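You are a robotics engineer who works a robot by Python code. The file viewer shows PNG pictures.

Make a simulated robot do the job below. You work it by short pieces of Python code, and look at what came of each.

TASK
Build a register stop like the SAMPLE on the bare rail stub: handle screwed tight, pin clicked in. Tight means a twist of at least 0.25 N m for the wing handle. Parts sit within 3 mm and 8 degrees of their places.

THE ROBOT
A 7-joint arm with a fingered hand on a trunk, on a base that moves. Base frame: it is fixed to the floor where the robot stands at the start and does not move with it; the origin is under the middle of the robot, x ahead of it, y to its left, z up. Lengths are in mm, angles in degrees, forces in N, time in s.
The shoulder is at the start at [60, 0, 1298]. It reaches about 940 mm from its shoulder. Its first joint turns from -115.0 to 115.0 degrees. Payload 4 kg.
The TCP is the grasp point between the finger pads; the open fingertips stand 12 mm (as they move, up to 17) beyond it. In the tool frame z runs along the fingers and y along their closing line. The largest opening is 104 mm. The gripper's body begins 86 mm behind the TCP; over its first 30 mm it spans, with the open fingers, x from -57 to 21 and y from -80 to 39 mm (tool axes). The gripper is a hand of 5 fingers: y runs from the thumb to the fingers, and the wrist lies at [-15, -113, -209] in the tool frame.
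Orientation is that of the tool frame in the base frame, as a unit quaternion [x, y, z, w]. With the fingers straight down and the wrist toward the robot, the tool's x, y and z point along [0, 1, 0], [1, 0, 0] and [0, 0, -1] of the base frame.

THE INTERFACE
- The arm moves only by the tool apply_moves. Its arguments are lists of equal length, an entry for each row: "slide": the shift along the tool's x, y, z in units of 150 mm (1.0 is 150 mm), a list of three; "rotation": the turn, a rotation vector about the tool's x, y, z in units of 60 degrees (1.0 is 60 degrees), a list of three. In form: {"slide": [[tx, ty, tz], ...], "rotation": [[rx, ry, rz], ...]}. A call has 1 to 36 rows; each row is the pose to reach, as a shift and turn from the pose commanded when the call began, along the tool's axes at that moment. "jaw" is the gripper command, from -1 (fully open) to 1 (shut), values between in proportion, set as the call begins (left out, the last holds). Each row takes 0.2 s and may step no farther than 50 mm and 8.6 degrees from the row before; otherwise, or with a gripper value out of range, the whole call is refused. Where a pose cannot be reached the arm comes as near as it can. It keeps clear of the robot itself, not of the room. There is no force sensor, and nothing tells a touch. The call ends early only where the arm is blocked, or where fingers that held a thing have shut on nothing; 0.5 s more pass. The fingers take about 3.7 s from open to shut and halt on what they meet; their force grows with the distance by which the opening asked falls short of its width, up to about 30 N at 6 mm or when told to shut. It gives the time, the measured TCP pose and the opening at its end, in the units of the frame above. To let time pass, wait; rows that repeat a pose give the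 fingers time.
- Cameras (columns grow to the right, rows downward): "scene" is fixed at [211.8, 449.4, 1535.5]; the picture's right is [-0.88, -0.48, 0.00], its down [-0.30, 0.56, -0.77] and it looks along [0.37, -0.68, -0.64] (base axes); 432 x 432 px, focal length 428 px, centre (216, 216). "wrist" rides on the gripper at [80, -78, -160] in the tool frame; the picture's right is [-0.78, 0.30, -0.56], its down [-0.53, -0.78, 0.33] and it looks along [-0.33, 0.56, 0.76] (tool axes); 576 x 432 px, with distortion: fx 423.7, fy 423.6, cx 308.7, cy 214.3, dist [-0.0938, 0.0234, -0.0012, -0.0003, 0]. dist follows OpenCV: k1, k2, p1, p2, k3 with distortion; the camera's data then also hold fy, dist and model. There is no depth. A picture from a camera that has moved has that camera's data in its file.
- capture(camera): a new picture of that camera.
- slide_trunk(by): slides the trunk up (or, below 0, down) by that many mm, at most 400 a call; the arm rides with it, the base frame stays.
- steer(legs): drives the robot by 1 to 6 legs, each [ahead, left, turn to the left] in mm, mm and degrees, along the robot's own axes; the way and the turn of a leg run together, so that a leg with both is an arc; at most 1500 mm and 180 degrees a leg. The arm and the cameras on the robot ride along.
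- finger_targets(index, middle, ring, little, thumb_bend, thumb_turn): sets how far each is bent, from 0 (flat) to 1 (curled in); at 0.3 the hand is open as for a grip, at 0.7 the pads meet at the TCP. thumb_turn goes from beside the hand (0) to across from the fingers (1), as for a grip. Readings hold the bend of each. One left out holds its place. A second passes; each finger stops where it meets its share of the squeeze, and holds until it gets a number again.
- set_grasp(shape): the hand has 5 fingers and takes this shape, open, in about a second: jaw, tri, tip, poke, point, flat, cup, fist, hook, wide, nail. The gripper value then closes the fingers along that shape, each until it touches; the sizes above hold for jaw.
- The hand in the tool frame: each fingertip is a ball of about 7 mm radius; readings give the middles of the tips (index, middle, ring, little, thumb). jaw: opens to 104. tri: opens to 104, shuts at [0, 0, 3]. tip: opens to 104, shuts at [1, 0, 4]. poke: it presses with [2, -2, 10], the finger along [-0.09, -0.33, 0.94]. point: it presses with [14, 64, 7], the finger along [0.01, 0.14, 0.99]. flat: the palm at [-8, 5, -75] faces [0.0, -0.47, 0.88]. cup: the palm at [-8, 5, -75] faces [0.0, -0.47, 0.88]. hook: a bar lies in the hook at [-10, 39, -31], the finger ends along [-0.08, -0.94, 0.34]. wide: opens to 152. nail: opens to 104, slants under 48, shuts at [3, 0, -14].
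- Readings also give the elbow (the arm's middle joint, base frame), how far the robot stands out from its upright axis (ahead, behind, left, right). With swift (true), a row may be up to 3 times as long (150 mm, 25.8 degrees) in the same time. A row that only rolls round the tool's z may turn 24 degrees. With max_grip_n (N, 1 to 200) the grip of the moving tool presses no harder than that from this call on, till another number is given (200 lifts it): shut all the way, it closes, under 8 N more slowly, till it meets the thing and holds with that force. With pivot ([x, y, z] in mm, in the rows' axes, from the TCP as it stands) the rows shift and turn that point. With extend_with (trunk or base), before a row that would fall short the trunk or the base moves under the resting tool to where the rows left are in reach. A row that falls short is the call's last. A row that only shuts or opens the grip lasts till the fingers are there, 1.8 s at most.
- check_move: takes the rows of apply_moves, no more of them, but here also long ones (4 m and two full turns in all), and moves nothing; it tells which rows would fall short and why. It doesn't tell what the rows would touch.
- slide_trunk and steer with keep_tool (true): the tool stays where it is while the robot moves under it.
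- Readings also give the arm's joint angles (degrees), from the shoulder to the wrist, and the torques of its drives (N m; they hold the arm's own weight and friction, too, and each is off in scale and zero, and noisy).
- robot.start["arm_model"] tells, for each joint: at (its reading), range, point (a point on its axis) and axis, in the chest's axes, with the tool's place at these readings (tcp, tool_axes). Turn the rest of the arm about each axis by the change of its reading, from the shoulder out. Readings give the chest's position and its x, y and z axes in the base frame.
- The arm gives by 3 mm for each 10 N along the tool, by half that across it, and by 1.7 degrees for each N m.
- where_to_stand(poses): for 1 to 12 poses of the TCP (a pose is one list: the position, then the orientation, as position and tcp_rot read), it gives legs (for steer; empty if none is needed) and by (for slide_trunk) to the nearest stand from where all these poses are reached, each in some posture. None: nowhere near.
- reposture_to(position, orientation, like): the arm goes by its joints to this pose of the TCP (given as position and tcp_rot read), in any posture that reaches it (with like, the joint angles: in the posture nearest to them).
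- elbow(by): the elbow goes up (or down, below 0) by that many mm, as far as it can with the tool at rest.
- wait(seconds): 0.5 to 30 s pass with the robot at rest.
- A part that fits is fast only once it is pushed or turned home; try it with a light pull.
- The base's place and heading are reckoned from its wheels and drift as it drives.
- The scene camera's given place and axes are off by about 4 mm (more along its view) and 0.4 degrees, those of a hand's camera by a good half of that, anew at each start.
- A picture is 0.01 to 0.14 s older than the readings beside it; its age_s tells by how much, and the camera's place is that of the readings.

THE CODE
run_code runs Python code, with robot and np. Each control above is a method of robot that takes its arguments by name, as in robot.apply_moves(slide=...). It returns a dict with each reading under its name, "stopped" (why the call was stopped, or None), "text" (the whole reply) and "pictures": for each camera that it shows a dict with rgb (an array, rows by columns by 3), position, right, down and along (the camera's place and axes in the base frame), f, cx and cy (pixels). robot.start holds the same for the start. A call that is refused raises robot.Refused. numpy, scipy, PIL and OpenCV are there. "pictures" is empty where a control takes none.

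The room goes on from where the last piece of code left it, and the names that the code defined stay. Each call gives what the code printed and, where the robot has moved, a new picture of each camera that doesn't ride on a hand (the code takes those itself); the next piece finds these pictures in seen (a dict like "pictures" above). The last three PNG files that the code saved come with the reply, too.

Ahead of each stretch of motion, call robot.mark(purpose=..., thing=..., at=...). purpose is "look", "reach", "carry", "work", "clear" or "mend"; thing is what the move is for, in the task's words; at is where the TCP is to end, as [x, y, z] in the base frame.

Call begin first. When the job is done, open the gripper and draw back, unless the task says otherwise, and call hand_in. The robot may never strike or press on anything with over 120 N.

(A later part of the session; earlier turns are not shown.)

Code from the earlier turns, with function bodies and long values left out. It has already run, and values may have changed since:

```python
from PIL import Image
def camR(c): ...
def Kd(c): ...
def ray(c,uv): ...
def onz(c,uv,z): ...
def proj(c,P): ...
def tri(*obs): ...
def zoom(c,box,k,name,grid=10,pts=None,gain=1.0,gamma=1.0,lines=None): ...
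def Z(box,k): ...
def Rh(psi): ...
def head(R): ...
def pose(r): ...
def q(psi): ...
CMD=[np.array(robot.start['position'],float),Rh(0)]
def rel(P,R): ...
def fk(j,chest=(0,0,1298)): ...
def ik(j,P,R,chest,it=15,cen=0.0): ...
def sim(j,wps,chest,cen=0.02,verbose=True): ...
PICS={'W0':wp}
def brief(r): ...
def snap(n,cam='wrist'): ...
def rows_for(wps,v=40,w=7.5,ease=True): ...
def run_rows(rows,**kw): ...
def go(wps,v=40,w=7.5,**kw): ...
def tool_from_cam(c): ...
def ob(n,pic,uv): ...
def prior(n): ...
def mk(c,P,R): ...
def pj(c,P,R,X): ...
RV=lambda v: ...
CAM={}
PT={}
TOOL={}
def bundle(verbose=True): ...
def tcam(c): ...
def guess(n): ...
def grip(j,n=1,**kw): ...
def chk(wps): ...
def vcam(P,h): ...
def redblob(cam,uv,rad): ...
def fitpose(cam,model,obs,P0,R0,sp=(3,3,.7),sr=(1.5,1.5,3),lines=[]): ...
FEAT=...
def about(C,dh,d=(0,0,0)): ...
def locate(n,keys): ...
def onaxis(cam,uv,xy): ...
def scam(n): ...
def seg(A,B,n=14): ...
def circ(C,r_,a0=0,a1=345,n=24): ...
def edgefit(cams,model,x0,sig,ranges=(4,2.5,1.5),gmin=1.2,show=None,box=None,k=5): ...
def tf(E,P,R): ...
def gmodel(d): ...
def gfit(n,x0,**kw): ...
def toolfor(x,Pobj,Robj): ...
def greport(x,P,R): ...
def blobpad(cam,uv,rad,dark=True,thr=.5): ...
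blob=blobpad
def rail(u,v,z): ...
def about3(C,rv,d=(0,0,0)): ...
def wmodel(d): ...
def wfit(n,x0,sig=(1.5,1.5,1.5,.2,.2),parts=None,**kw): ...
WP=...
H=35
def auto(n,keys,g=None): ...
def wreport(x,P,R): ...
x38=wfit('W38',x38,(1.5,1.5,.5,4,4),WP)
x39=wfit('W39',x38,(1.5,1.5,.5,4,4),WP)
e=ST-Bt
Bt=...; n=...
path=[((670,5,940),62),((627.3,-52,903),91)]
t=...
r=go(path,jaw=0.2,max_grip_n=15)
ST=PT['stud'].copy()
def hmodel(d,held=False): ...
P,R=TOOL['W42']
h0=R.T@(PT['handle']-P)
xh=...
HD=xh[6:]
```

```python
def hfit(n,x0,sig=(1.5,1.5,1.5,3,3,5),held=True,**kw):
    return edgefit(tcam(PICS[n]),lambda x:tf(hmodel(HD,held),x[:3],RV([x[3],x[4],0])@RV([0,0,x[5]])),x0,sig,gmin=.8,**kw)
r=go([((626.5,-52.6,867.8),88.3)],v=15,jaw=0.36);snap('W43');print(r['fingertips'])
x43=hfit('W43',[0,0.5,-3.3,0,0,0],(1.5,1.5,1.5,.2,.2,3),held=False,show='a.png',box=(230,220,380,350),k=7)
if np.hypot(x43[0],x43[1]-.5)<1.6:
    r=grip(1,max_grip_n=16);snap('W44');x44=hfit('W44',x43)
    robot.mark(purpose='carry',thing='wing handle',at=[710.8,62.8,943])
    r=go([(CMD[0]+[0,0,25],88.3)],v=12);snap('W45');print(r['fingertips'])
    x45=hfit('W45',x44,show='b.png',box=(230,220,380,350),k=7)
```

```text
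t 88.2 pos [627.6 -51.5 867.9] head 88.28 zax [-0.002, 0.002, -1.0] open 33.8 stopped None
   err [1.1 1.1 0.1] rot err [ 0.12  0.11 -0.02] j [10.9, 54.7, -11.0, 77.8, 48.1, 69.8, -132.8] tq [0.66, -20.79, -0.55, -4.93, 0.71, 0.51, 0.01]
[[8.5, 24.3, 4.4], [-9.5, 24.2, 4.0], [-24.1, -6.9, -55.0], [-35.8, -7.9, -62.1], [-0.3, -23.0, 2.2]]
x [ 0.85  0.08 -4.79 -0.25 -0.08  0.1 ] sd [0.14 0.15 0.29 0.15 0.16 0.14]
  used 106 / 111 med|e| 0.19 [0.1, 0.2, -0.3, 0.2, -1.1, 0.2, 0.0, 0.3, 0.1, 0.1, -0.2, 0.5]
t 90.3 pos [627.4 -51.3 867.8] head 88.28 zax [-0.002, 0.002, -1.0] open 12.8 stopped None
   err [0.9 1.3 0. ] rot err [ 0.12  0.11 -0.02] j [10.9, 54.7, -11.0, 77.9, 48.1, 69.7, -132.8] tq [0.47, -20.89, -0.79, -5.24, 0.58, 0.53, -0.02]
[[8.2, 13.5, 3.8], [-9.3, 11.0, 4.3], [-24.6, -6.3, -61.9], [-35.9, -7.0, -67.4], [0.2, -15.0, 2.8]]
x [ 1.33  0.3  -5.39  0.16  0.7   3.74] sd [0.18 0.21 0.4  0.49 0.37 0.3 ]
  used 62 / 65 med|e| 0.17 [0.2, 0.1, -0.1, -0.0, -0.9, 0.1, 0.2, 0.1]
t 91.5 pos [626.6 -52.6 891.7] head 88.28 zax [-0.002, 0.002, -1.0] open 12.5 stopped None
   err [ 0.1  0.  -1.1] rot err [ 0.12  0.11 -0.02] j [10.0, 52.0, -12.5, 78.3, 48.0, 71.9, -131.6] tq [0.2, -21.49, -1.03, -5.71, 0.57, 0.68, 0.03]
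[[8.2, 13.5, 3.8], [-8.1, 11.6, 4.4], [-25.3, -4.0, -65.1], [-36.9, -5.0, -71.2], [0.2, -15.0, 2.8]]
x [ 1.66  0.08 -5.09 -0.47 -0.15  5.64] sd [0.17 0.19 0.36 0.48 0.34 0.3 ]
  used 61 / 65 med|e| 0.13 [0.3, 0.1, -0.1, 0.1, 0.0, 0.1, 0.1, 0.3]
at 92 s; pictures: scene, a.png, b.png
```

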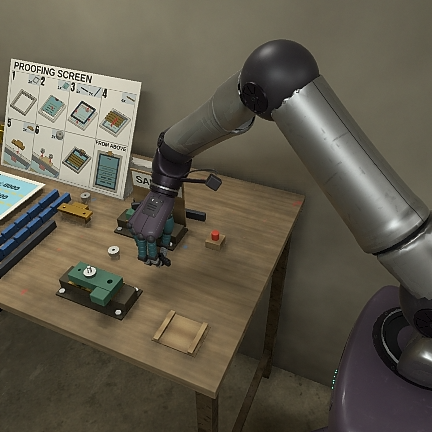

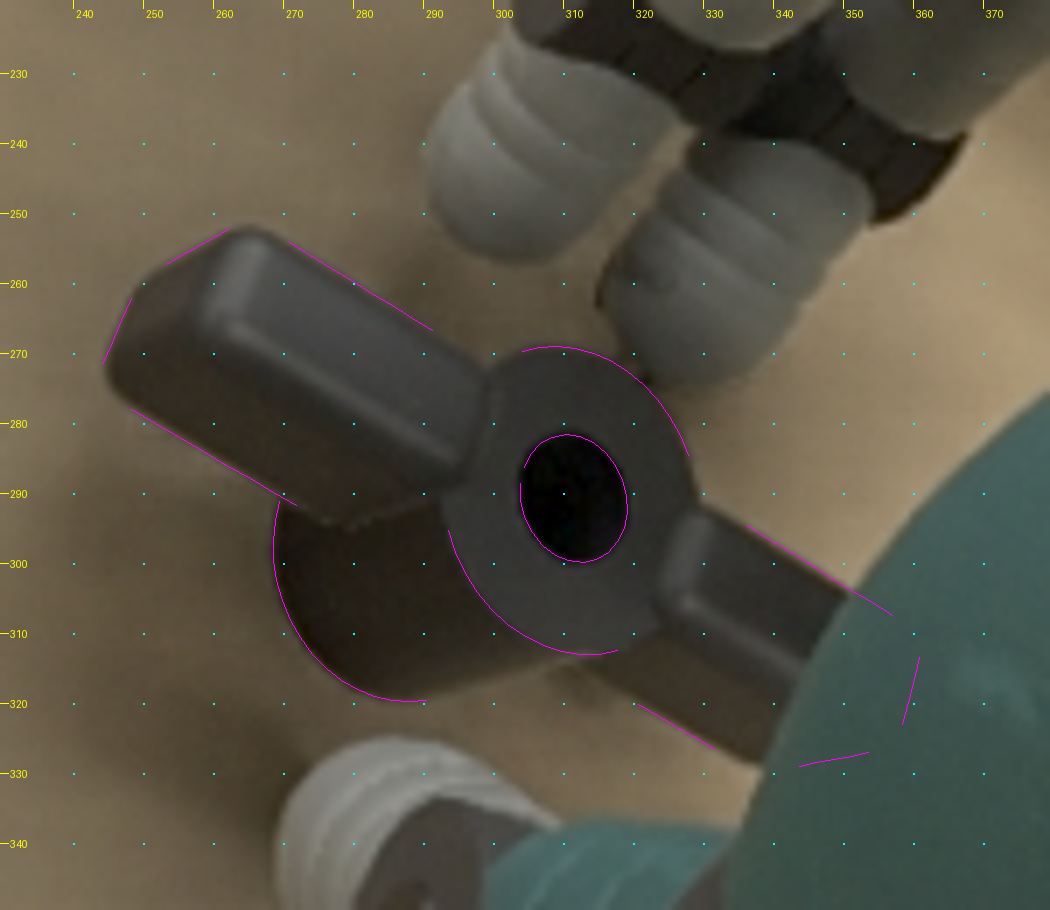

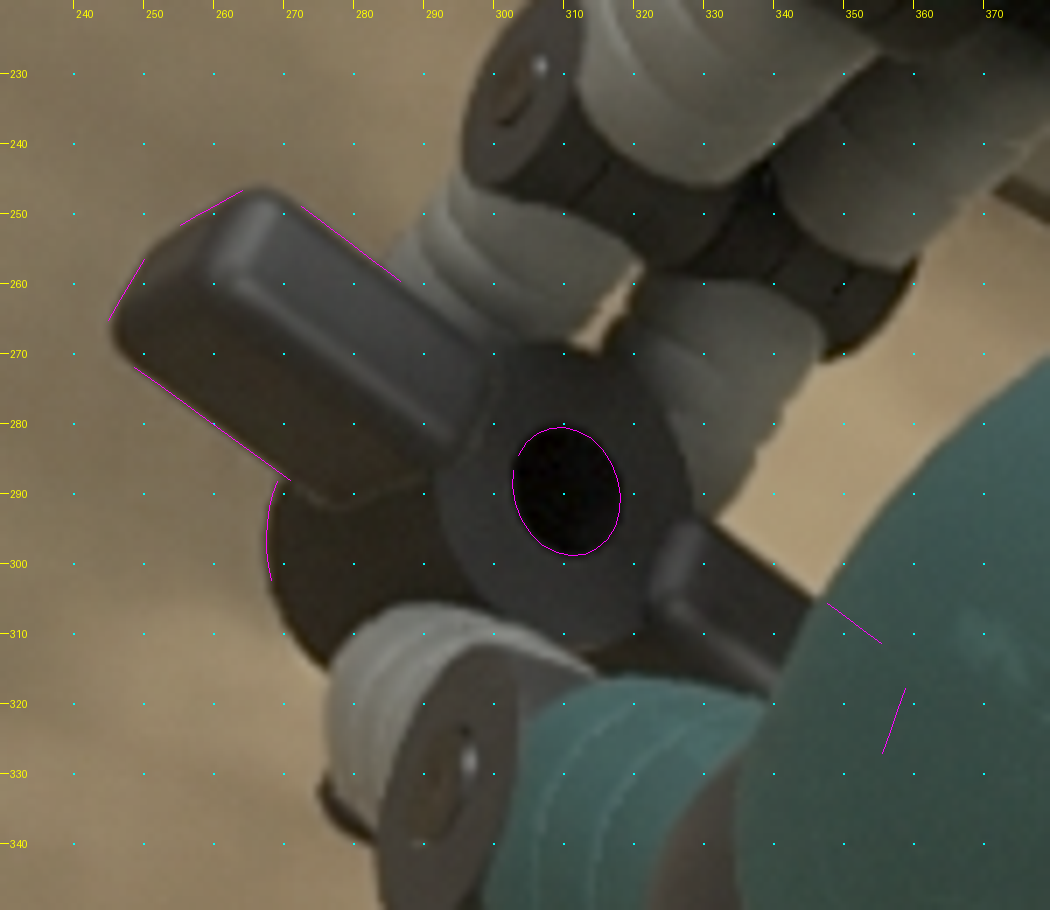

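```python
def hmodel(d,held=False):
    R_,rh,Hh,w,zt,zb,L=d
    E=[circ((0,0,0),rh),seg((14 if not held else 17,w,zt),(25,w,zt),8),seg((12,-w,zb),(25,-w,zb),8),seg((L,-2.5,zb),(L,2.5,zb),4),seg((L,w,1.5),(L,w,10),5),seg((-18,w,zt),(-12,w,zt),5)]
    if held:return E+[circ((0,0,Hh),R_,-70,-15,10),circ((0,0,0),R_,95,150,8)]
    return E+[circ((0,0,Hh),R_,-125,-15,16),circ((0,0,0),R_,45,135,12),circ((0,0,0),R_,-130,-40,12),seg((-24,-w,zb),(-17,-w,zb),5)]
def hreport(x,P,R):
    Ro=R@RV([x[3],x[4],0])@RV([0,0,x[5]]);T=P+R@x[:3];Bt=T+Ro@[0,0,22];print('handle top',T,'bottom off',Bt-ST,'axis',np.round(Ro[:,2],3).tolist(),'head %.1f'%head(Ro));return Bt
x45=hfit('W45',x45);H=95
Pt=np.array([ST[0],ST[1],0])-Rh(H)@np.array([x45[0],x45[1],0])+[-1,-0.5,947.5]
path=[((632,-45,935),89),((685,25,954),93),(Pt,H)]
t=chk(path+[(Pt-[0,0,8],H),(Pt-[0,0,8],0),(Pt-[0,0,8],-100)]);print(t)
if t.startswith('every'):
    r=go(path,v=30);snap('W46');snap('S46','scene')
    x46=hfit('W46',x45);P,R=locate('W46',['bolt2','sock']);Bt=hreport(x46,P,R)
    zoom(CAM['W46'],(200,220,380,360),6,'a.png',gamma=.7,lines=[proj(CAM['W46'],circ(ST,3.2)[0]),proj(CAM['W46'],circ(ST-[0,0,12.5],12)[0])])
    Image.fromarray(PICS['W46']['rgb']).resize((1152,864),Image.LANCZOS).save('b.png')
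```

```text
x [ 1.71  0.01 -5.19 -0.14 -0.12  5.82] sd [0.17 0.2  0.35 0.45 0.44 0.34]
  used 72 / 72 med|e| 0.20 [0.3, 0.2, -0.2, 0.0, 0.1, 0.2, 0.2, 0.0]
every row is in reach
fingertips at the last pose, as now bent (base frame): [[717.0, 49.0, 935.0], [702.0, 54.0, 935.0], [688.0, 72.0, 1005.0], [676.0, 75.0, 1010.0], [714.0, 78.0, 936.0]]
t 93.5 pos [711.5  65.5 946.8] head 95.04 zax [-0.006, -0.0003, -1.0] open 12.5 stopped None
   err [ 0.01  3.06 -0.7 ] rot err [-0.01  0.34  0.04] j [-0.2, 57.8, -9.9, 55.8, 45.5, 79.7, -114.4] tq [1.03, -24.12, -0.24, -6.55, 0.91, 0.33, -0.03]
x [ 1.73  0.02 -5.18  0.37 -0.39  6.18] sd [0.17 0.2  0.36 0.5  0.44 0.35]
  used 71 / 72 med|e| 0.21 [0.2, 0.3, -0.3, 0.1, 0.0, 0.2, 0.1, 0.0]
bolt2 [ 78.71 307.98] [ 0.13 -0.38] [21.05 22.8 ] True
sock [185.17 266.24] [ 0.65 -0.59] [21.42 22.57] True
tool W46 [711.59  65.22 946.59] head 95.01 corr [-0.01 -0.2  -0.35  0.01 -0.01  0.  ] cost 0.8
handle top [709.89  65.09 951.78] bottom off [-0.82  2.15  4.92] axis [0.003, -0.006, -1.0] head 88.8
at 94 s; pictures: scene, a.png, b.png
```

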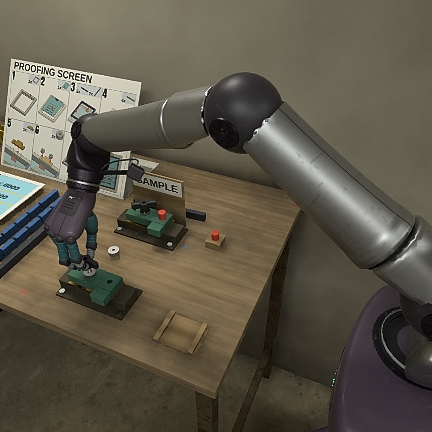

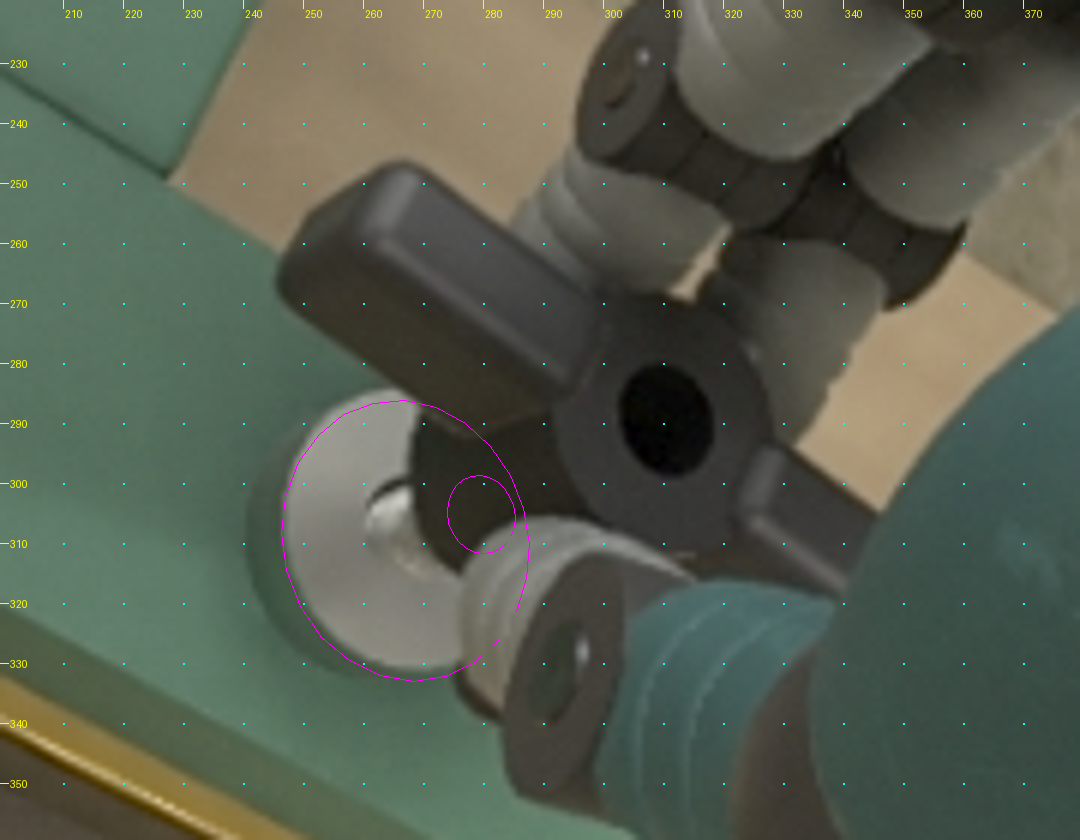

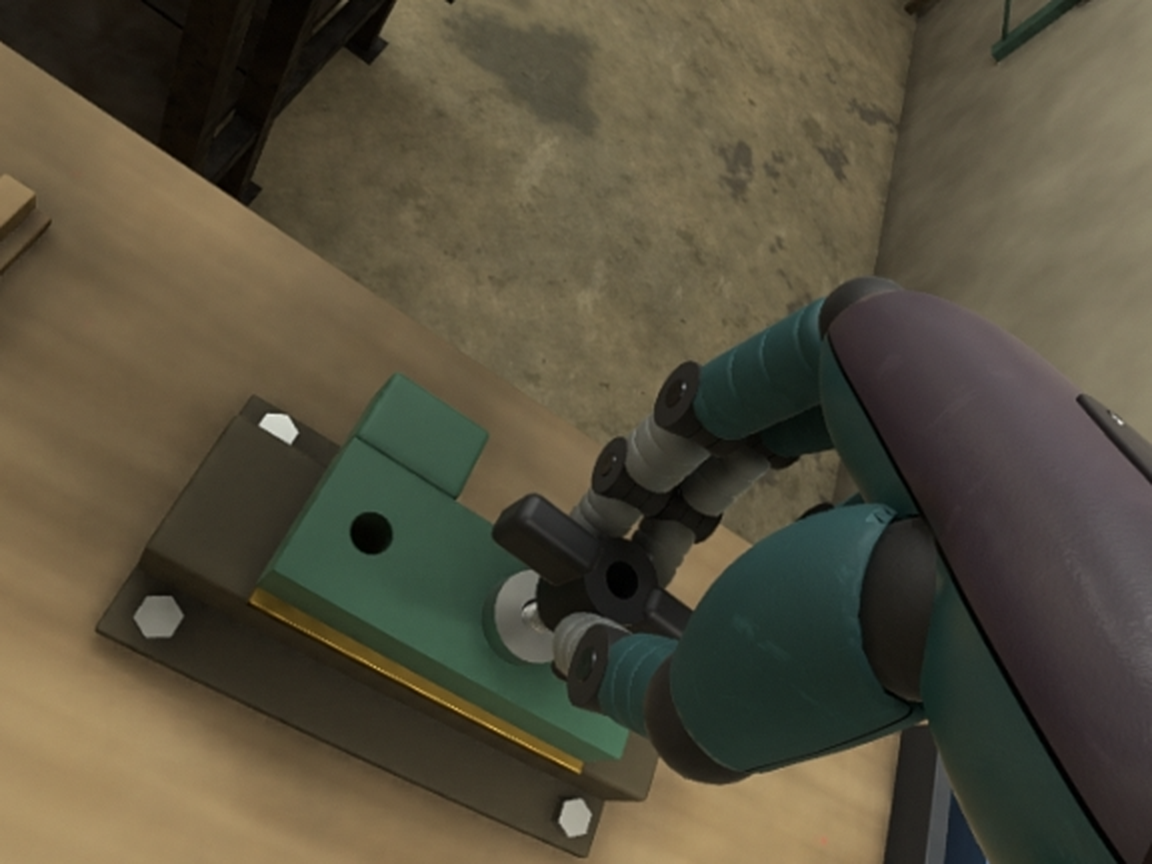

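```python
PT['bolt1']=PT['bolt2']+PT['bolt3']-PT['bolt4']
r=go([(CMD[0]+[0.6,-2.0,-3.3],H)]);snap('W47')
x47=hfit('W47',x46);P,R=locate('W47',['bolt2','sock']);Bt=hreport(x47,P,R);e=ST-Bt;n='W47'
if np.hypot(*e[:2])<1.0:
    r=go([(CMD[0]+[e[0]*.7,e[1]*.7,-1.2],H),(CMD[0]+[e[0]*.7,e[1]*.7,e[2]-4],H)],v=2);snap('W48');n='W48'
    x48=hfit('W48',x47);P,R=locate('W48',['bolt2','sock']);Bt=hreport(x48,P,R);print(r['fingertips'])
zoom(CAM[n],(200,220,380,360),6,'a.png',gamma=.7,lines=[proj(CAM[n],circ(ST,3.2)[0]),proj(CAM[n],circ(ST-[0,0,12.5],12)[0])])
```

```text
t 94.1 pos [712.1  63.8 943.7] head 95.04 zax [-0.0001, 0.002, -1.0] open 12.5 stopped None
   err [ 0.01  3.36 -0.5 ] rot err [0.11 0.   0.04] j [0.1, 58.0, -9.7, 55.9, 45.6, 79.4, -114.9] tq [0.72, -23.21, -0.24, -6.94, 0.82, 0.45, -0.03]
x [ 1.69  0.03 -5.14  0.2   0.03  5.93] sd [0.17 0.19 0.35 0.46 0.45 0.35]
  used 71 / 72 med|e| 0.20 [0.2, 0.3, -0.3, -0.0, -0.0, 0.1, 0.3, 0.1]
bolt2 [ 79.71 303.46] [-0.11  0.16] [19.59 23.24] True
sock [187.76 260.7 ] [ 0.39 -0.44] [21.31 22.59] True
tool W47 [712.3   63.43 943.22] head 94.96 corr [ 0.01 -0.02 -0.36  0.02 -0.   -0.01] cost 1.3
handle top [710.62  63.3  948.36] bottom off [-0.17  0.47  1.5 ] axis [0.0, -0.001, -1.0] head 89.0
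t 95.4 pos [713.8  62.2 937.6] head 95.04 zax [-0.0001, 0.002, -1.0] open 12.5 stopped None
   err [ 1.59  2.09 -1.1 ] rot err [0.11 0.   0.04] j [0.3, 58.6, -9.6, 55.9, 45.6, 79.0, -115.4] tq [0.51, -24.25, -0.73, -6.52, 0.7, 0.31, 0.01]
x [ 1.66  0.07 -5.16  0.29  0.44  6.17] sd [0.17 0.19 0.35 0.46 0.43 0.34]
  used 71 / 72 med|e| 0.20 [0.2, 0.3, -0.3, 0.0, 0.0, 0.1, 0.1, 0.0]
bolt2 [ 82.07 299.41] [-0.54  1.26] [21.57 23.42] True
sock [192.56 255.97] [-0.04  1.11] [21.64 23.17] True
tool W48 [712.53  62.45 937.23] head 95.01 corr [-0.2   0.57 -0.11  0.02 -0.01 -0.01] cost 1.1
handle top [710.87  62.36 942.4 ] bottom off [-0.08 -0.51 -4.46] axis [-0.008, -0.003, -1.0] head 88.8
[[8.2, 13.5, 3.8], [-8.1, 11.6, 4.4], [-25.3, -4.0, -65.1], [-36.9, -5.0, -71.2], [0.5, -13.8, 3.5]]
at 95 s; pictures: scene, a.png
```

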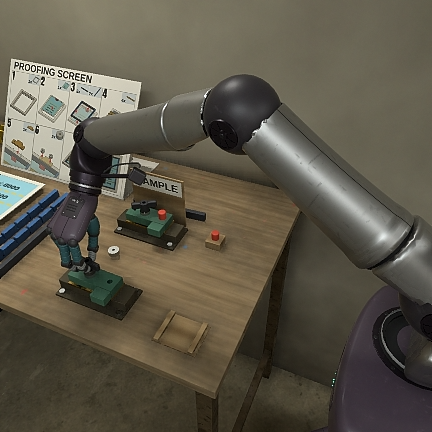

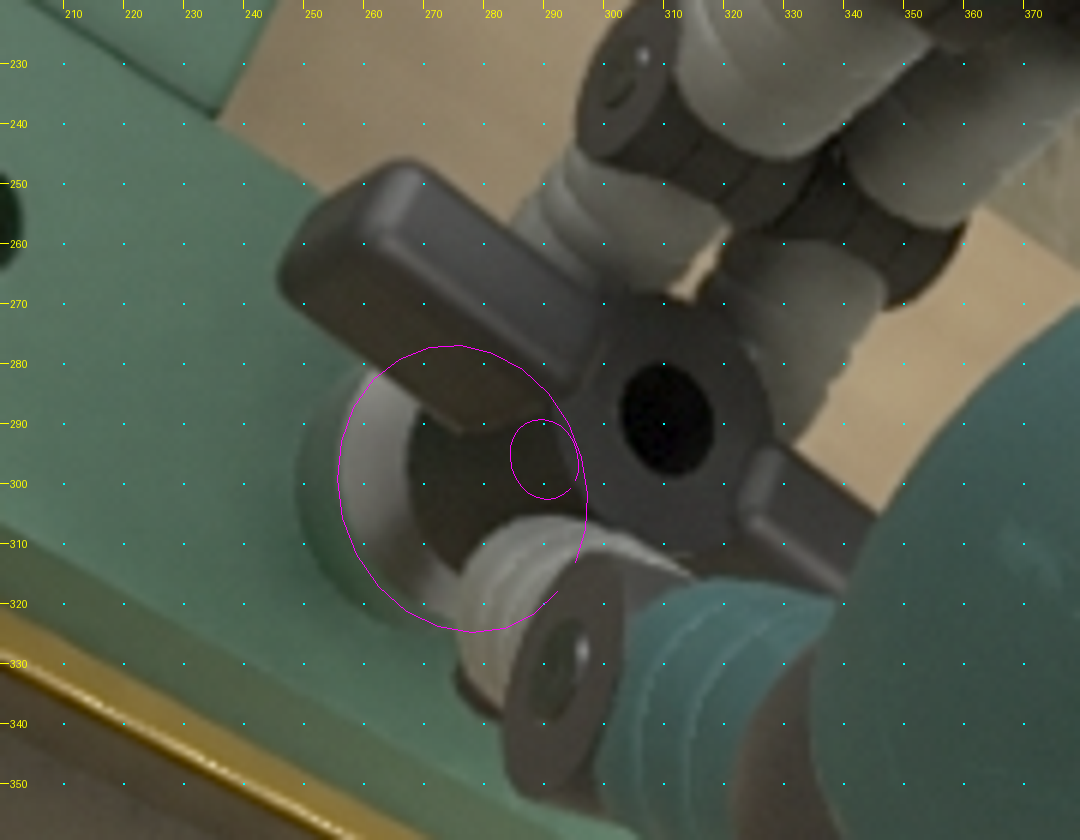

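```python
xx=x48
for i in range(3):
    r=go([(CMD[0]+[0,0.2 if i==0 else 0,-3],H)]);n='W49_%d'%i;snap(n)
    xx=hfit(n,xx);P,R=locate(n,['bolt2','sock']);Bt=hreport(xx,P,R)
    if r['joint torques'][1]>-22.5:break
zoom(CAM[n],(200,220,380,360),6,'a.png',gamma=.7,lines=[proj(CAM[n],circ(ST,3.2)[0]),proj(CAM[n],circ(ST-[0,0,12.5],12)[0])])
print(CMD[0])
```

```text
t 96.1 pos [712.1  61.8 935.5] head 95.04 zax [-0.0001, 0.002, -1.0] open 12.7 stopped None
   err [-0.11  1.49 -0.2 ] rot err [0.11 0.   0.04] j [0.4, 58.8, -9.5, 56.0, 45.6, 78.8, -115.6] tq [2.16, -23.88, -1.48, -6.32, 0.3, 0.1, -0.07]
x [ 1.82  0.12 -5.27 -0.54  0.18  6.51] sd [0.17 0.2  0.36 0.47 0.44 0.34]
  used 71 / 72 med|e| 0.20 [0.2, 0.3, -0.3, 0.1, -0.0, 0.1, 0.1, 0.0]
bolt2 [ 82.69 299.19] [-1.21  0.57] [21.71 23.65] True
sock [194.43 255.19] [-0.4  0.2] [21.97 23.59] True
tool W49_0 [712.28  62.54 935.11] head 94.99 corr [ 0.21  0.43 -0.3   0.02 -0.02 -0.01] cost 1.7
handle top [710.45  62.48 940.38] bottom off [-0.42 -0.06 -6.48] axis [-0.004, 0.012, -1.0] head 88.5
t 96.7 pos [712.1  61.9 935. ] head 95.04 zax [0.0019, 0.0021, -1.0] open 12.8 stopped None
   err [-0.11  1.59  2.3 ] rot err [ 0.12 -0.11  0.04] j [0.3, 58.8, -9.4, 56.1, 45.6, 78.6, -115.7] tq [1.72, -21.06, -1.21, -4.77, -0.08, 0.11, -0.07]
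x [ 1.8   0.05 -5.81 -0.59  0.39  6.42] sd [0.17 0.19 0.35 0.47 0.43 0.34]
  used 71 / 72 med|e| 0.19 [0.2, 0.3, -0.3, 0.1, 0.0, 0.1, 0.2, -0.1]
bolt2 [ 82.56 299.01] [-0.97  0.5 ] [21.72 23.69] True
sock [194.73 254.95] [-0.27  0.03] [21.89 23.54] True
tool W49_1 [712.23  62.67 934.54] head 95.02 corr [ 0.18  0.34 -0.3   0.02 -0.01 -0.01] cost 1.4
handle top [710.41  62.55 940.34] bottom off [-0.49  0.03 -6.52] axis [-0.005, 0.013, -1.0] head 88.6
[712.21  60.31 932.7 ]
at 97 s; pictures: scene, a.png
```

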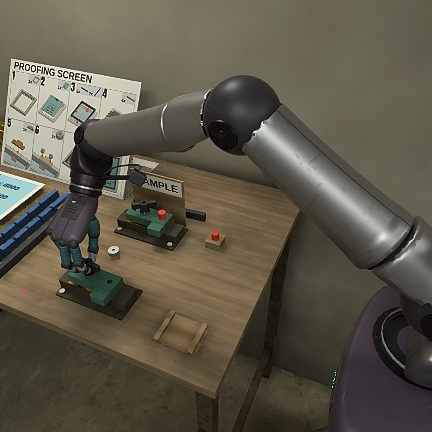

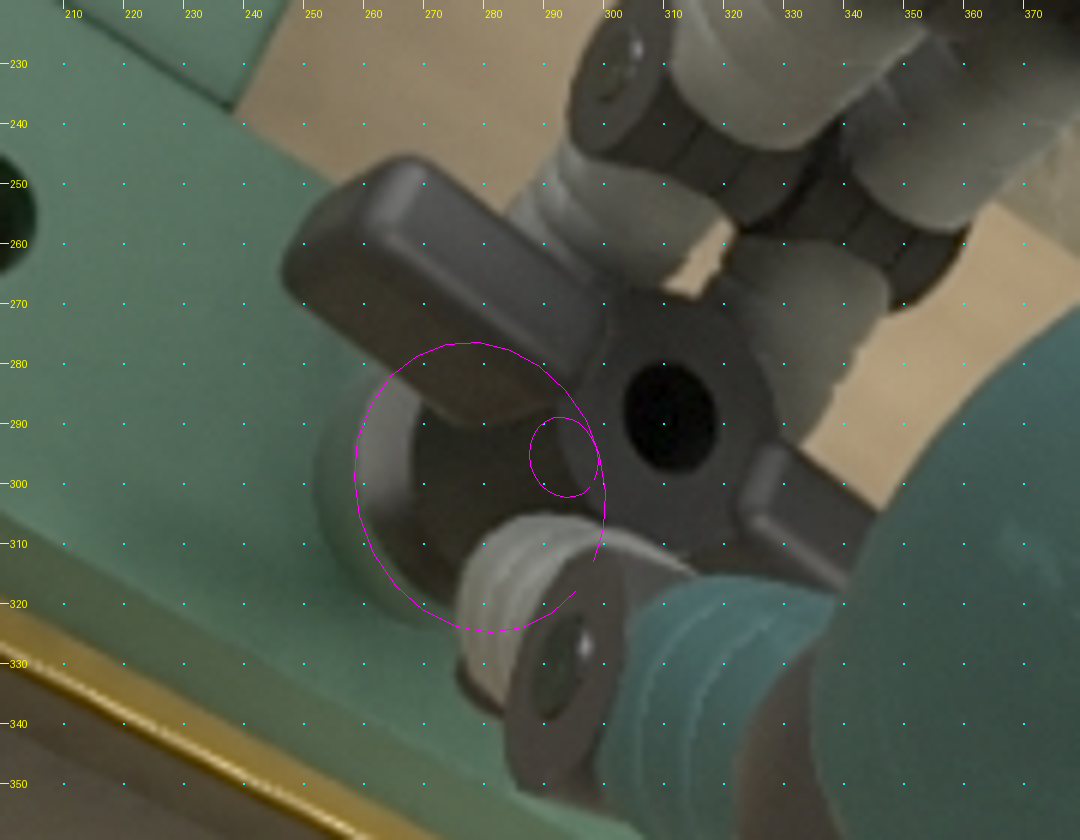

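```python
def axisP(h,z,piv=(1.6,0,0)):
    off=np.array([0.3,np.interp(h,[-85,35,95],[0.7,1.1,2.1]),0]);return np.array([ST[0],ST[1],z])-Rh(h)@np.array(piv)-off
robot.mark(purpose='work',thing='wing handle',at=list(axisP(-85,933)))
hs=np.linspace(95,-85,23)[1:]
r=run_rows([(axisP(h,932.9-0.5*(95-h)/180),Rh(h)) for h in hs]);snap('W50');print(r['fingertips'])
x50=hfit('W50',xx,ranges=(6,4,2.5,1.5));P,R=locate('W50',['bolt3','nut','sbolt3','shandle','spot1','spot2','gs']);Bt=hreport(x50,P,R)
print(PT['shandle'])
Image.fromarray(PICS['W50']['rgb']).resize((1152,864),Image.LANCZOS).save('b.png')
zoom(CAM['W50'],(200,220,380,360),6,'a.png',gamma=.7,lines=[proj(CAM['W50'],circ(ST-[0,0,12.5],12)[0])])
```

```text
t 101.7 pos [709.7  63.  933.3] head -84.84 zax [0.0042, -0.0038, -1.0] open 12.8 stopped None
   err [0.81 1.04 0.9 ] rot err [-0.22 -0.24  0.16] j [-49.7, 81.6, -83.4, 65.6, 44.0, 75.7, 75.3] tq [1.13, -20.08, -7.63, -0.92, -0.81, 0.12, 0.02]
[[8.9, 12.1, 4.1], [-8.2, 10.5, 3.1], [-25.3, -4.0, -65.1], [-36.9, -5.0, -71.2], [0.5, -13.8, 2.4]]
x [ 2.24  0.1  -5.91 -0.55 -0.01  3.11] sd [0.17 0.19 0.35 0.45 0.45 0.33]
  used 68 / 72 med|e| 0.12 [0.1, 0.2, -0.1, 0.2, 0.1, 0.2, 0.0, 0.0]
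bolt3 [117.84 318.08] [-0.92 -0.54] [18.8  23.13] True
nut [268.32 157.46] [-0.42 -0.01] [6.23 8.48] True
sbolt3 [264.13  73.05] [-0.29  0.16] [ 9.45 14.36] True
shandle [390.8   40.49] [-0.56  0.51] [ 4.96 10.7 ] True
spot1 [63.92 91.05] [-0.12 -0.38] None True
spot2 [142.59  57.77] [-0.07 -0.12] None True
gs [227.19 274.99] [-0.65 -1.29] [10.67 11.54] True
tool W50 [708.78  63.05 933.39] head -84.81 corr [-0.4   0.19  0.31 -0.07  0.01  0.09] cost 4.7
handle top [711.    63.17 939.31] bottom off [ 0.29  0.07 -7.55] axis [0.003, -0.014, -1.0] head -87.9
[ 729.36 -146.29  935.2 ]
at 102 s; pictures: scene, b.png, a.png
```

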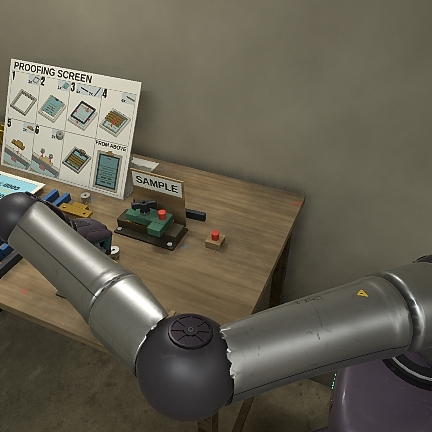

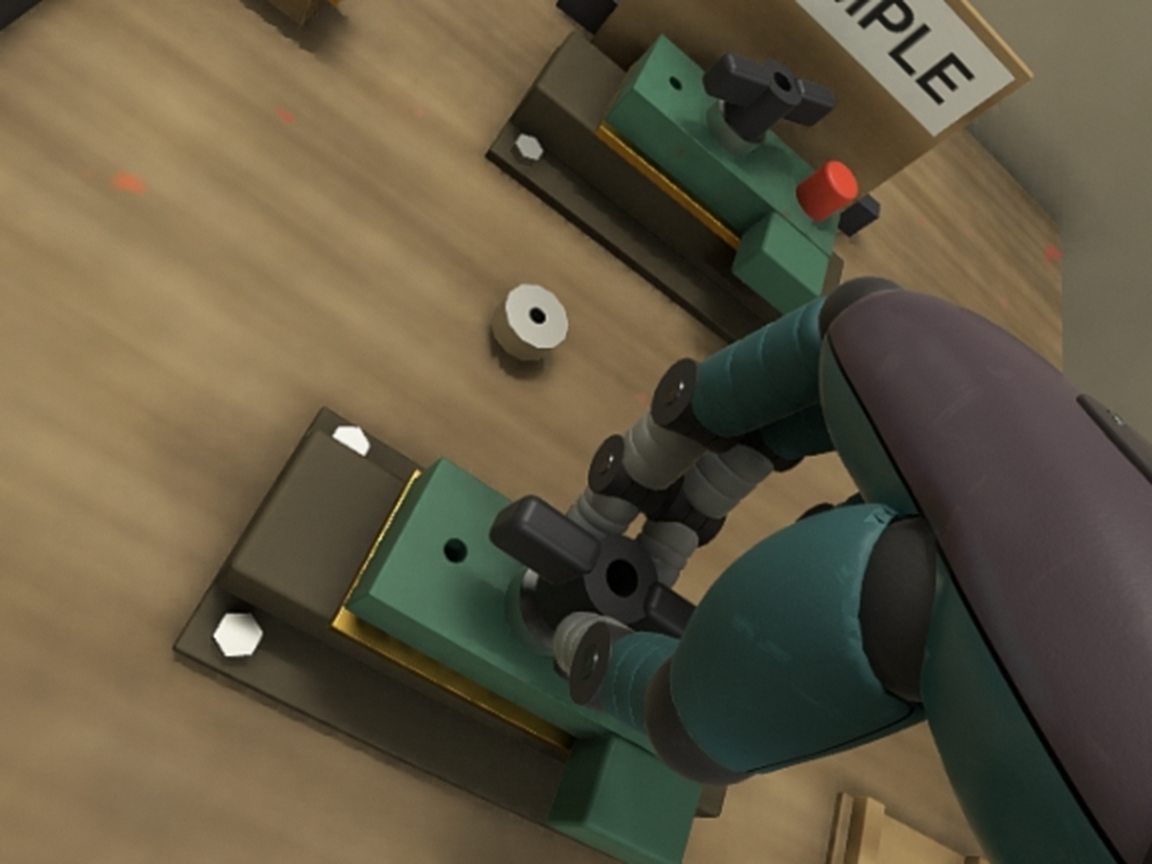

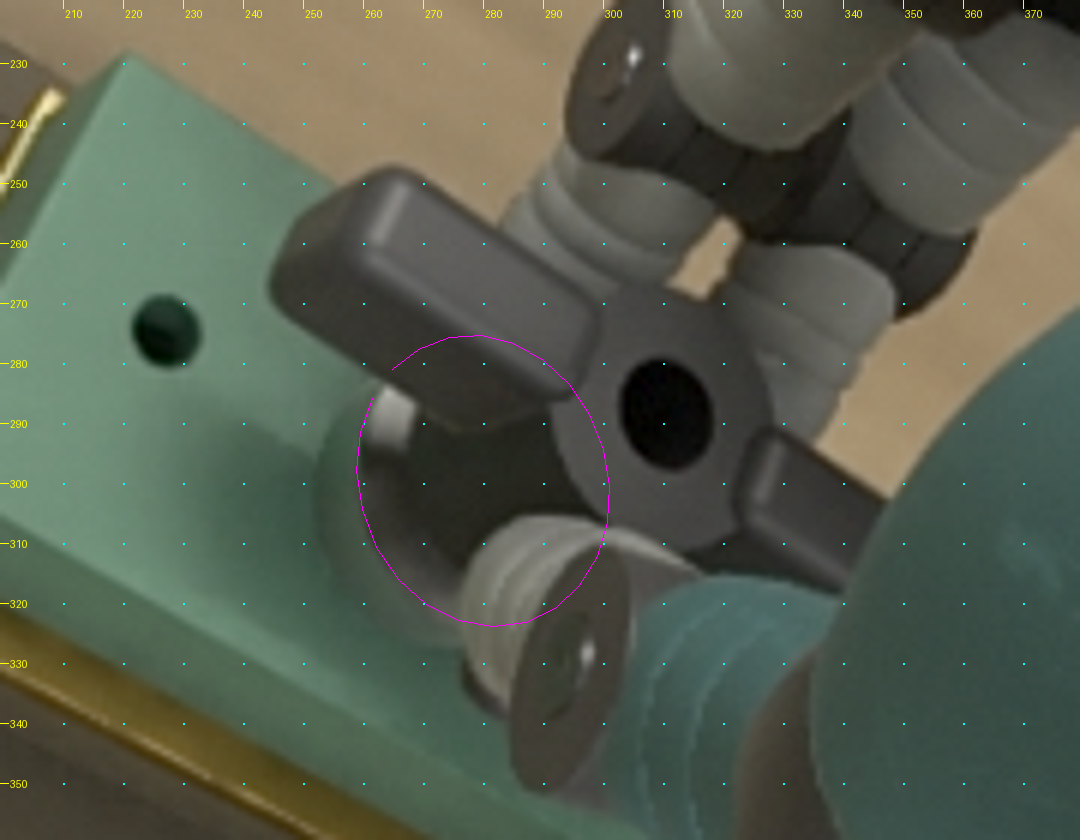

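```python
H=35;RS=21.5
def ring(a,z,tip=(2.6,0.3)):
    return np.array([ST[0]+RS*np.cos(np.radians(a))-0.5,ST[1]+RS*np.sin(np.radians(a))-0.8,z])-Rh(H)@np.array([tip[0],tip[1],0])
path=[(CMD[0]+[0,0,30],-85),(ring(70,963),H)]
t=chk(path+[(ring(70,936),H),(ring(0,936),H),(ring(-90,936),H),(ring(180,936),H)]);print(t)
if t.startswith('every'):
    robot.mark(purpose='clear',thing='wing handle',at=list(path[0][0]))
    r=grip(0.42)
    robot.mark(purpose='reach',thing='wing handle',at=list(ring(70,936)))
    r=go(path,v=18,w=8.4);snap('W51')
    r=robot.set_grasp(shape='poke');brief(r);print(r['fingertips'],r['bend']);snap('W52');snap('S52','scene')
    Image.fromarray(PICS['W51']['rgb']).resize((1152,864),Image.LANCZOS).save('a.png')
    Image.fromarray(PICS['W52']['rgb']).resize((1152,864),Image.LANCZOS).save('b.png')
```

```text
every row is in reach
fingertips at the last pose, as now bent (base frame): [[695.0, 75.0, 932.0], [704.0, 60.0, 933.0], [701.0, 38.0, 1002.0], [707.0, 28.0, 1007.0], [679.0, 53.0, 934.0]]
t 103.1 pos [708.3  63.4 932.8] head -84.96 zax [0.0022, -0.0039, -1.0] open 31.5 stopped None
   err [-0.59  1.44  0.4 ] rot err [-0.22 -0.12  0.04] j [-49.7, 81.8, -83.3, 65.5, 44.0, 75.8, 75.4] tq [0.38, -21.77, -8.37, -1.17, -0.88, -0.19, 0.0]
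[[9.4, 22.0, 4.3], [-8.7, 22.0, 4.2], [-24.8, -6.8, -55.4], [-35.6, -8.4, -61.8], [-0.2, -22.9, 3.8]]
t 107.1 pos [718.7  82.2 963.3] head 34.97 zax [0.0008, -0.0027, -1.0] open 31.4 stopped None
   err [-0.18  2.3   0.3 ] rot err [-0.15 -0.05 -0.03] j [-16.4, 42.6, -24.0, 84.6, 64.0, 39.0, -78.8] tq [-0.04, -19.09, -2.55, -6.64, 0.48, -0.08, 0.05]
t 108.7 pos [718.7  82.2 963.3] head 34.97 zax [-0.0027, -0.0008, -1.0] open 0.0 stopped None
   err [-0.18  2.3   0.3 ] rot err [-0.05  0.15 -0.03] j [-16.5, 42.6, -24.1, 84.6, 63.9, 39.0, -78.7] tq [0.46, -19.65, -2.42, -6.73, 0.5, -0.14, 0.01]
[[0.9, 7.4, 4.7], [-8.4, -2.7, -41.8], [-24.4, -7.3, -51.6], [-39.4, -8.5, -55.2], [10.9, 1.0, -38.8]] [0.65, 0.9, 0.92, 0.92, 1.0, 0.93]
at 109 s; pictures: scene, a.png, b.png
```

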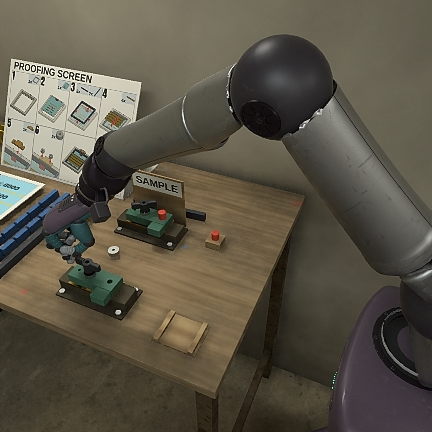

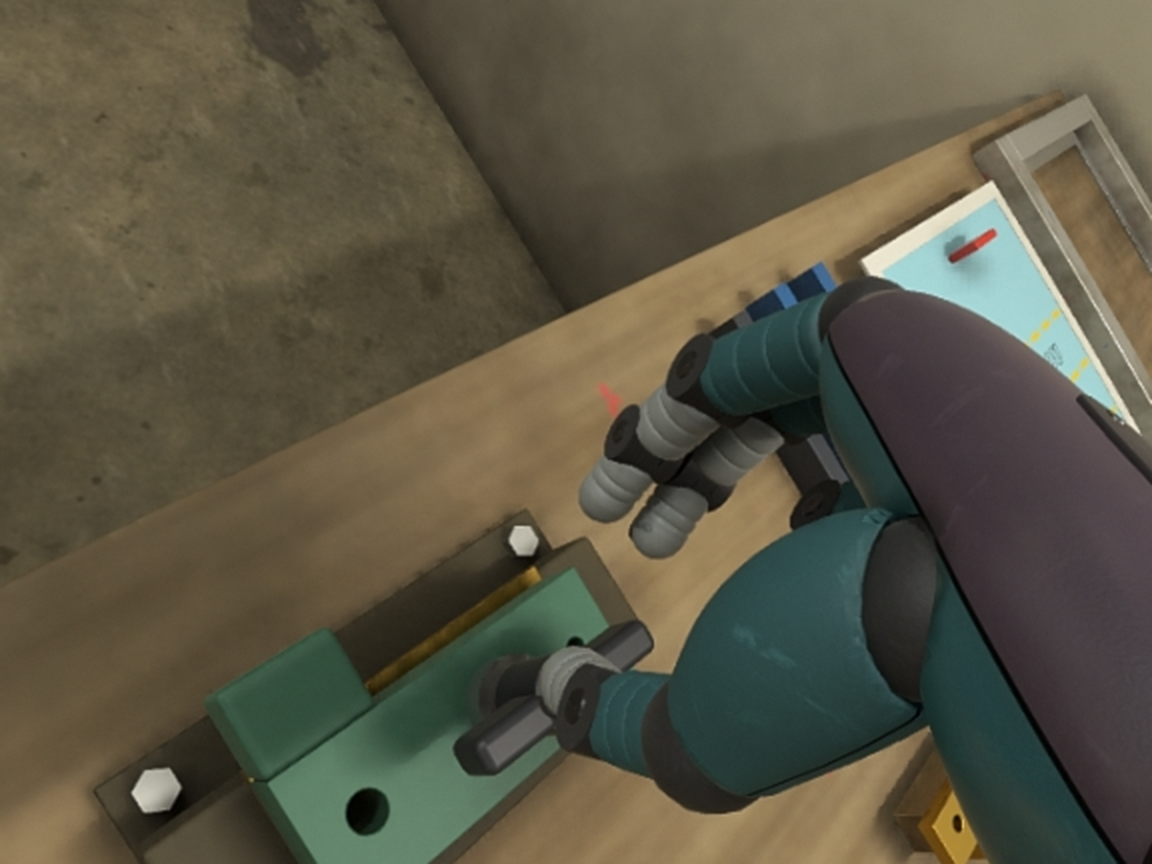

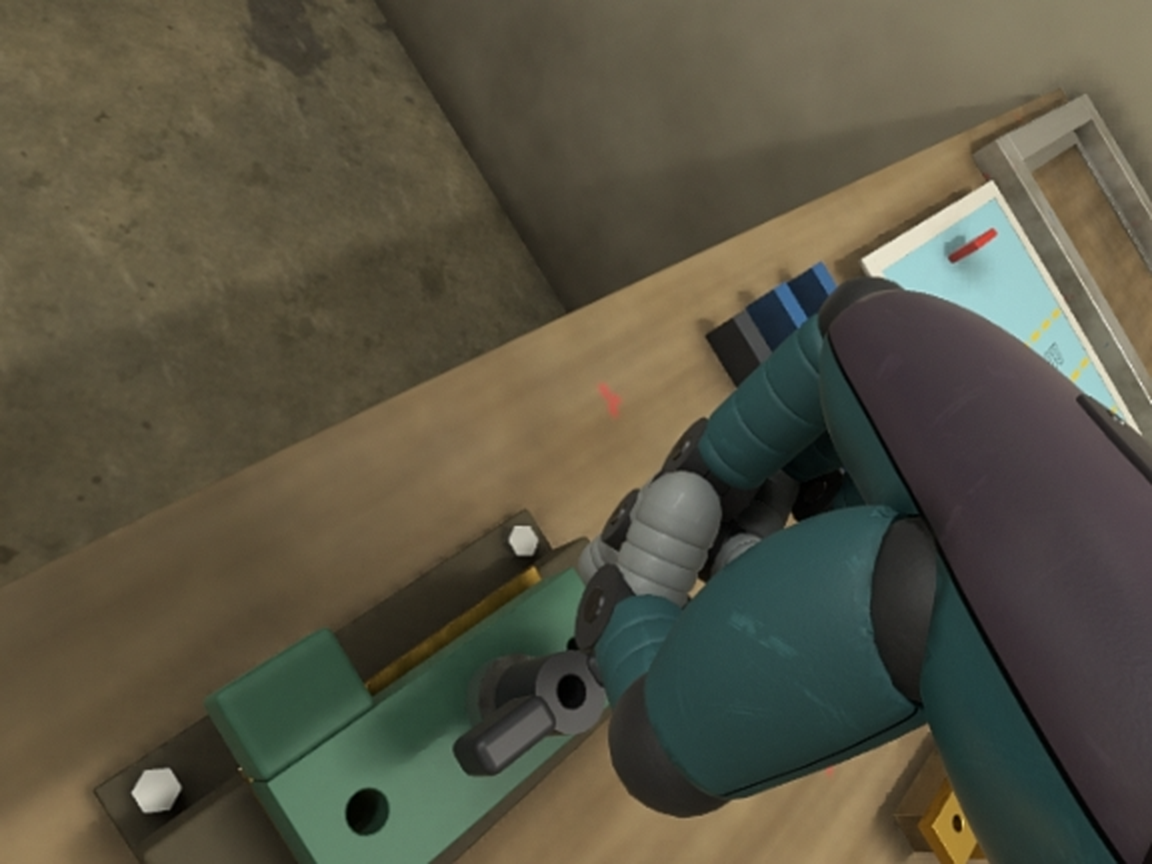

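```python
TIP=(1.0,7.4)
def hheight(n,z0):
    P,R=locate(n,['bolt3','bolt4','sock']);u=proj(CAM[n],[ST[0],ST[1],z0])[0];p,ev=blob(PICS[n],u,14,thr=.5);X=onaxis(CAM[n],p,ST);print('hub top',X,ev);return X[2]
hz=hheight('W52',939.3)
r=go([(ring(70,937.5,TIP),H)],v=14);snap('W53');T0=np.array(r['joint torques'])
robot.mark(purpose='work',thing='wing handle',at=list(ring(40,936.5,TIP)))
A=70
def spin(da,z1,step=22):
    global A
    n=int(np.ceil(abs(da)/step));z0=CMD[0][2]
    r=run_rows([(ring(A-da*k/n,z0+(z1-z0)*k/n,TIP),Rh(H)) for k in range(1,n+1)]);A-=da;print('A',A,A%360,'tip',r['fingertips'][0],'dT',np.array(r['joint torques'])-T0);return r
r=spin(390,936.5);snap('W54');snap('S54','scene')
hz=hheight('W54',938)
Image.fromarray(PICS['W54']['rgb']).resize((1152,864),Image.LANCZOS).save('b.png')
zoom(scam('S54'),(50,225,140,315),10,'a.png',gamma=.7)
```

```text
bolt3 [261.18 269.53] [0.3  0.07] [13.32 14.94] True
bolt4 [ 77.27 394.23] [ 0.17 -0.48] [19.06 24.33] True
sock [183.13 405.39] [0.62 0.13] [22.03 24.9 ] True
tool W52 [719.4   82.05 963.37] head 35.02 corr [-0.16  0.09 -0.15 -0.02 -0.01  0.03] cost 1.6
hub top [710.89  63.05 938.67] [14.49 17.74]
t 109.9 pos [712.2  78.8 938.4] head 34.97 zax [-0.0027, -0.0008, -1.0] open 0.0 stopped None
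   err [0.05 1.66 0.9 ] rot err [-0.05  0.15 -0.03] j [-15.5, 43.9, -22.6, 87.1, 68.0, 36.7, -84.0] tq [0.74, -19.11, -1.96, -5.98, 0.62, -0.15, -0.04]
t 114.0 pos [720.7  74.5 935.8] head 35.08 zax [-0.0027, -0.0009, -1.0] open 0.0 stopped None
   err [-0.56  3.74 -0.7 ] rot err [-0.05  0.15  0.08] j [-14.1, 45.3, -21.9, 84.6, 66.8, 37.4, -83.0] tq [2.26, -19.54, -3.23, -6.94, 0.51, -0.78, -0.14]
A -320 40 tip [2.7, 2.2, 3.8] dT [ 1.52 -0.43 -1.27 -0.96 -0.11 -0.63 -0.1 ]
bolt3 [273.09 251.11] [-0.49 -0.79] [14.19 16.22] True
bolt4 [ 72.86 383.24] [-0.34 -1.28] [23.12 26.43] True
sock [187.12 389.82] [-4.25 -5.75] [34.26 36.67] False
tool W54 [721.35  74.42 936.07] head 35.08 corr [-0.1  -0.56  0.15 -0.01 -0.    0.  ] cost 0.7
hub top [711.4   64.71 930.08] [ 9.24 32.08]
at 114 s; pictures: scene, b.png, a.png
```

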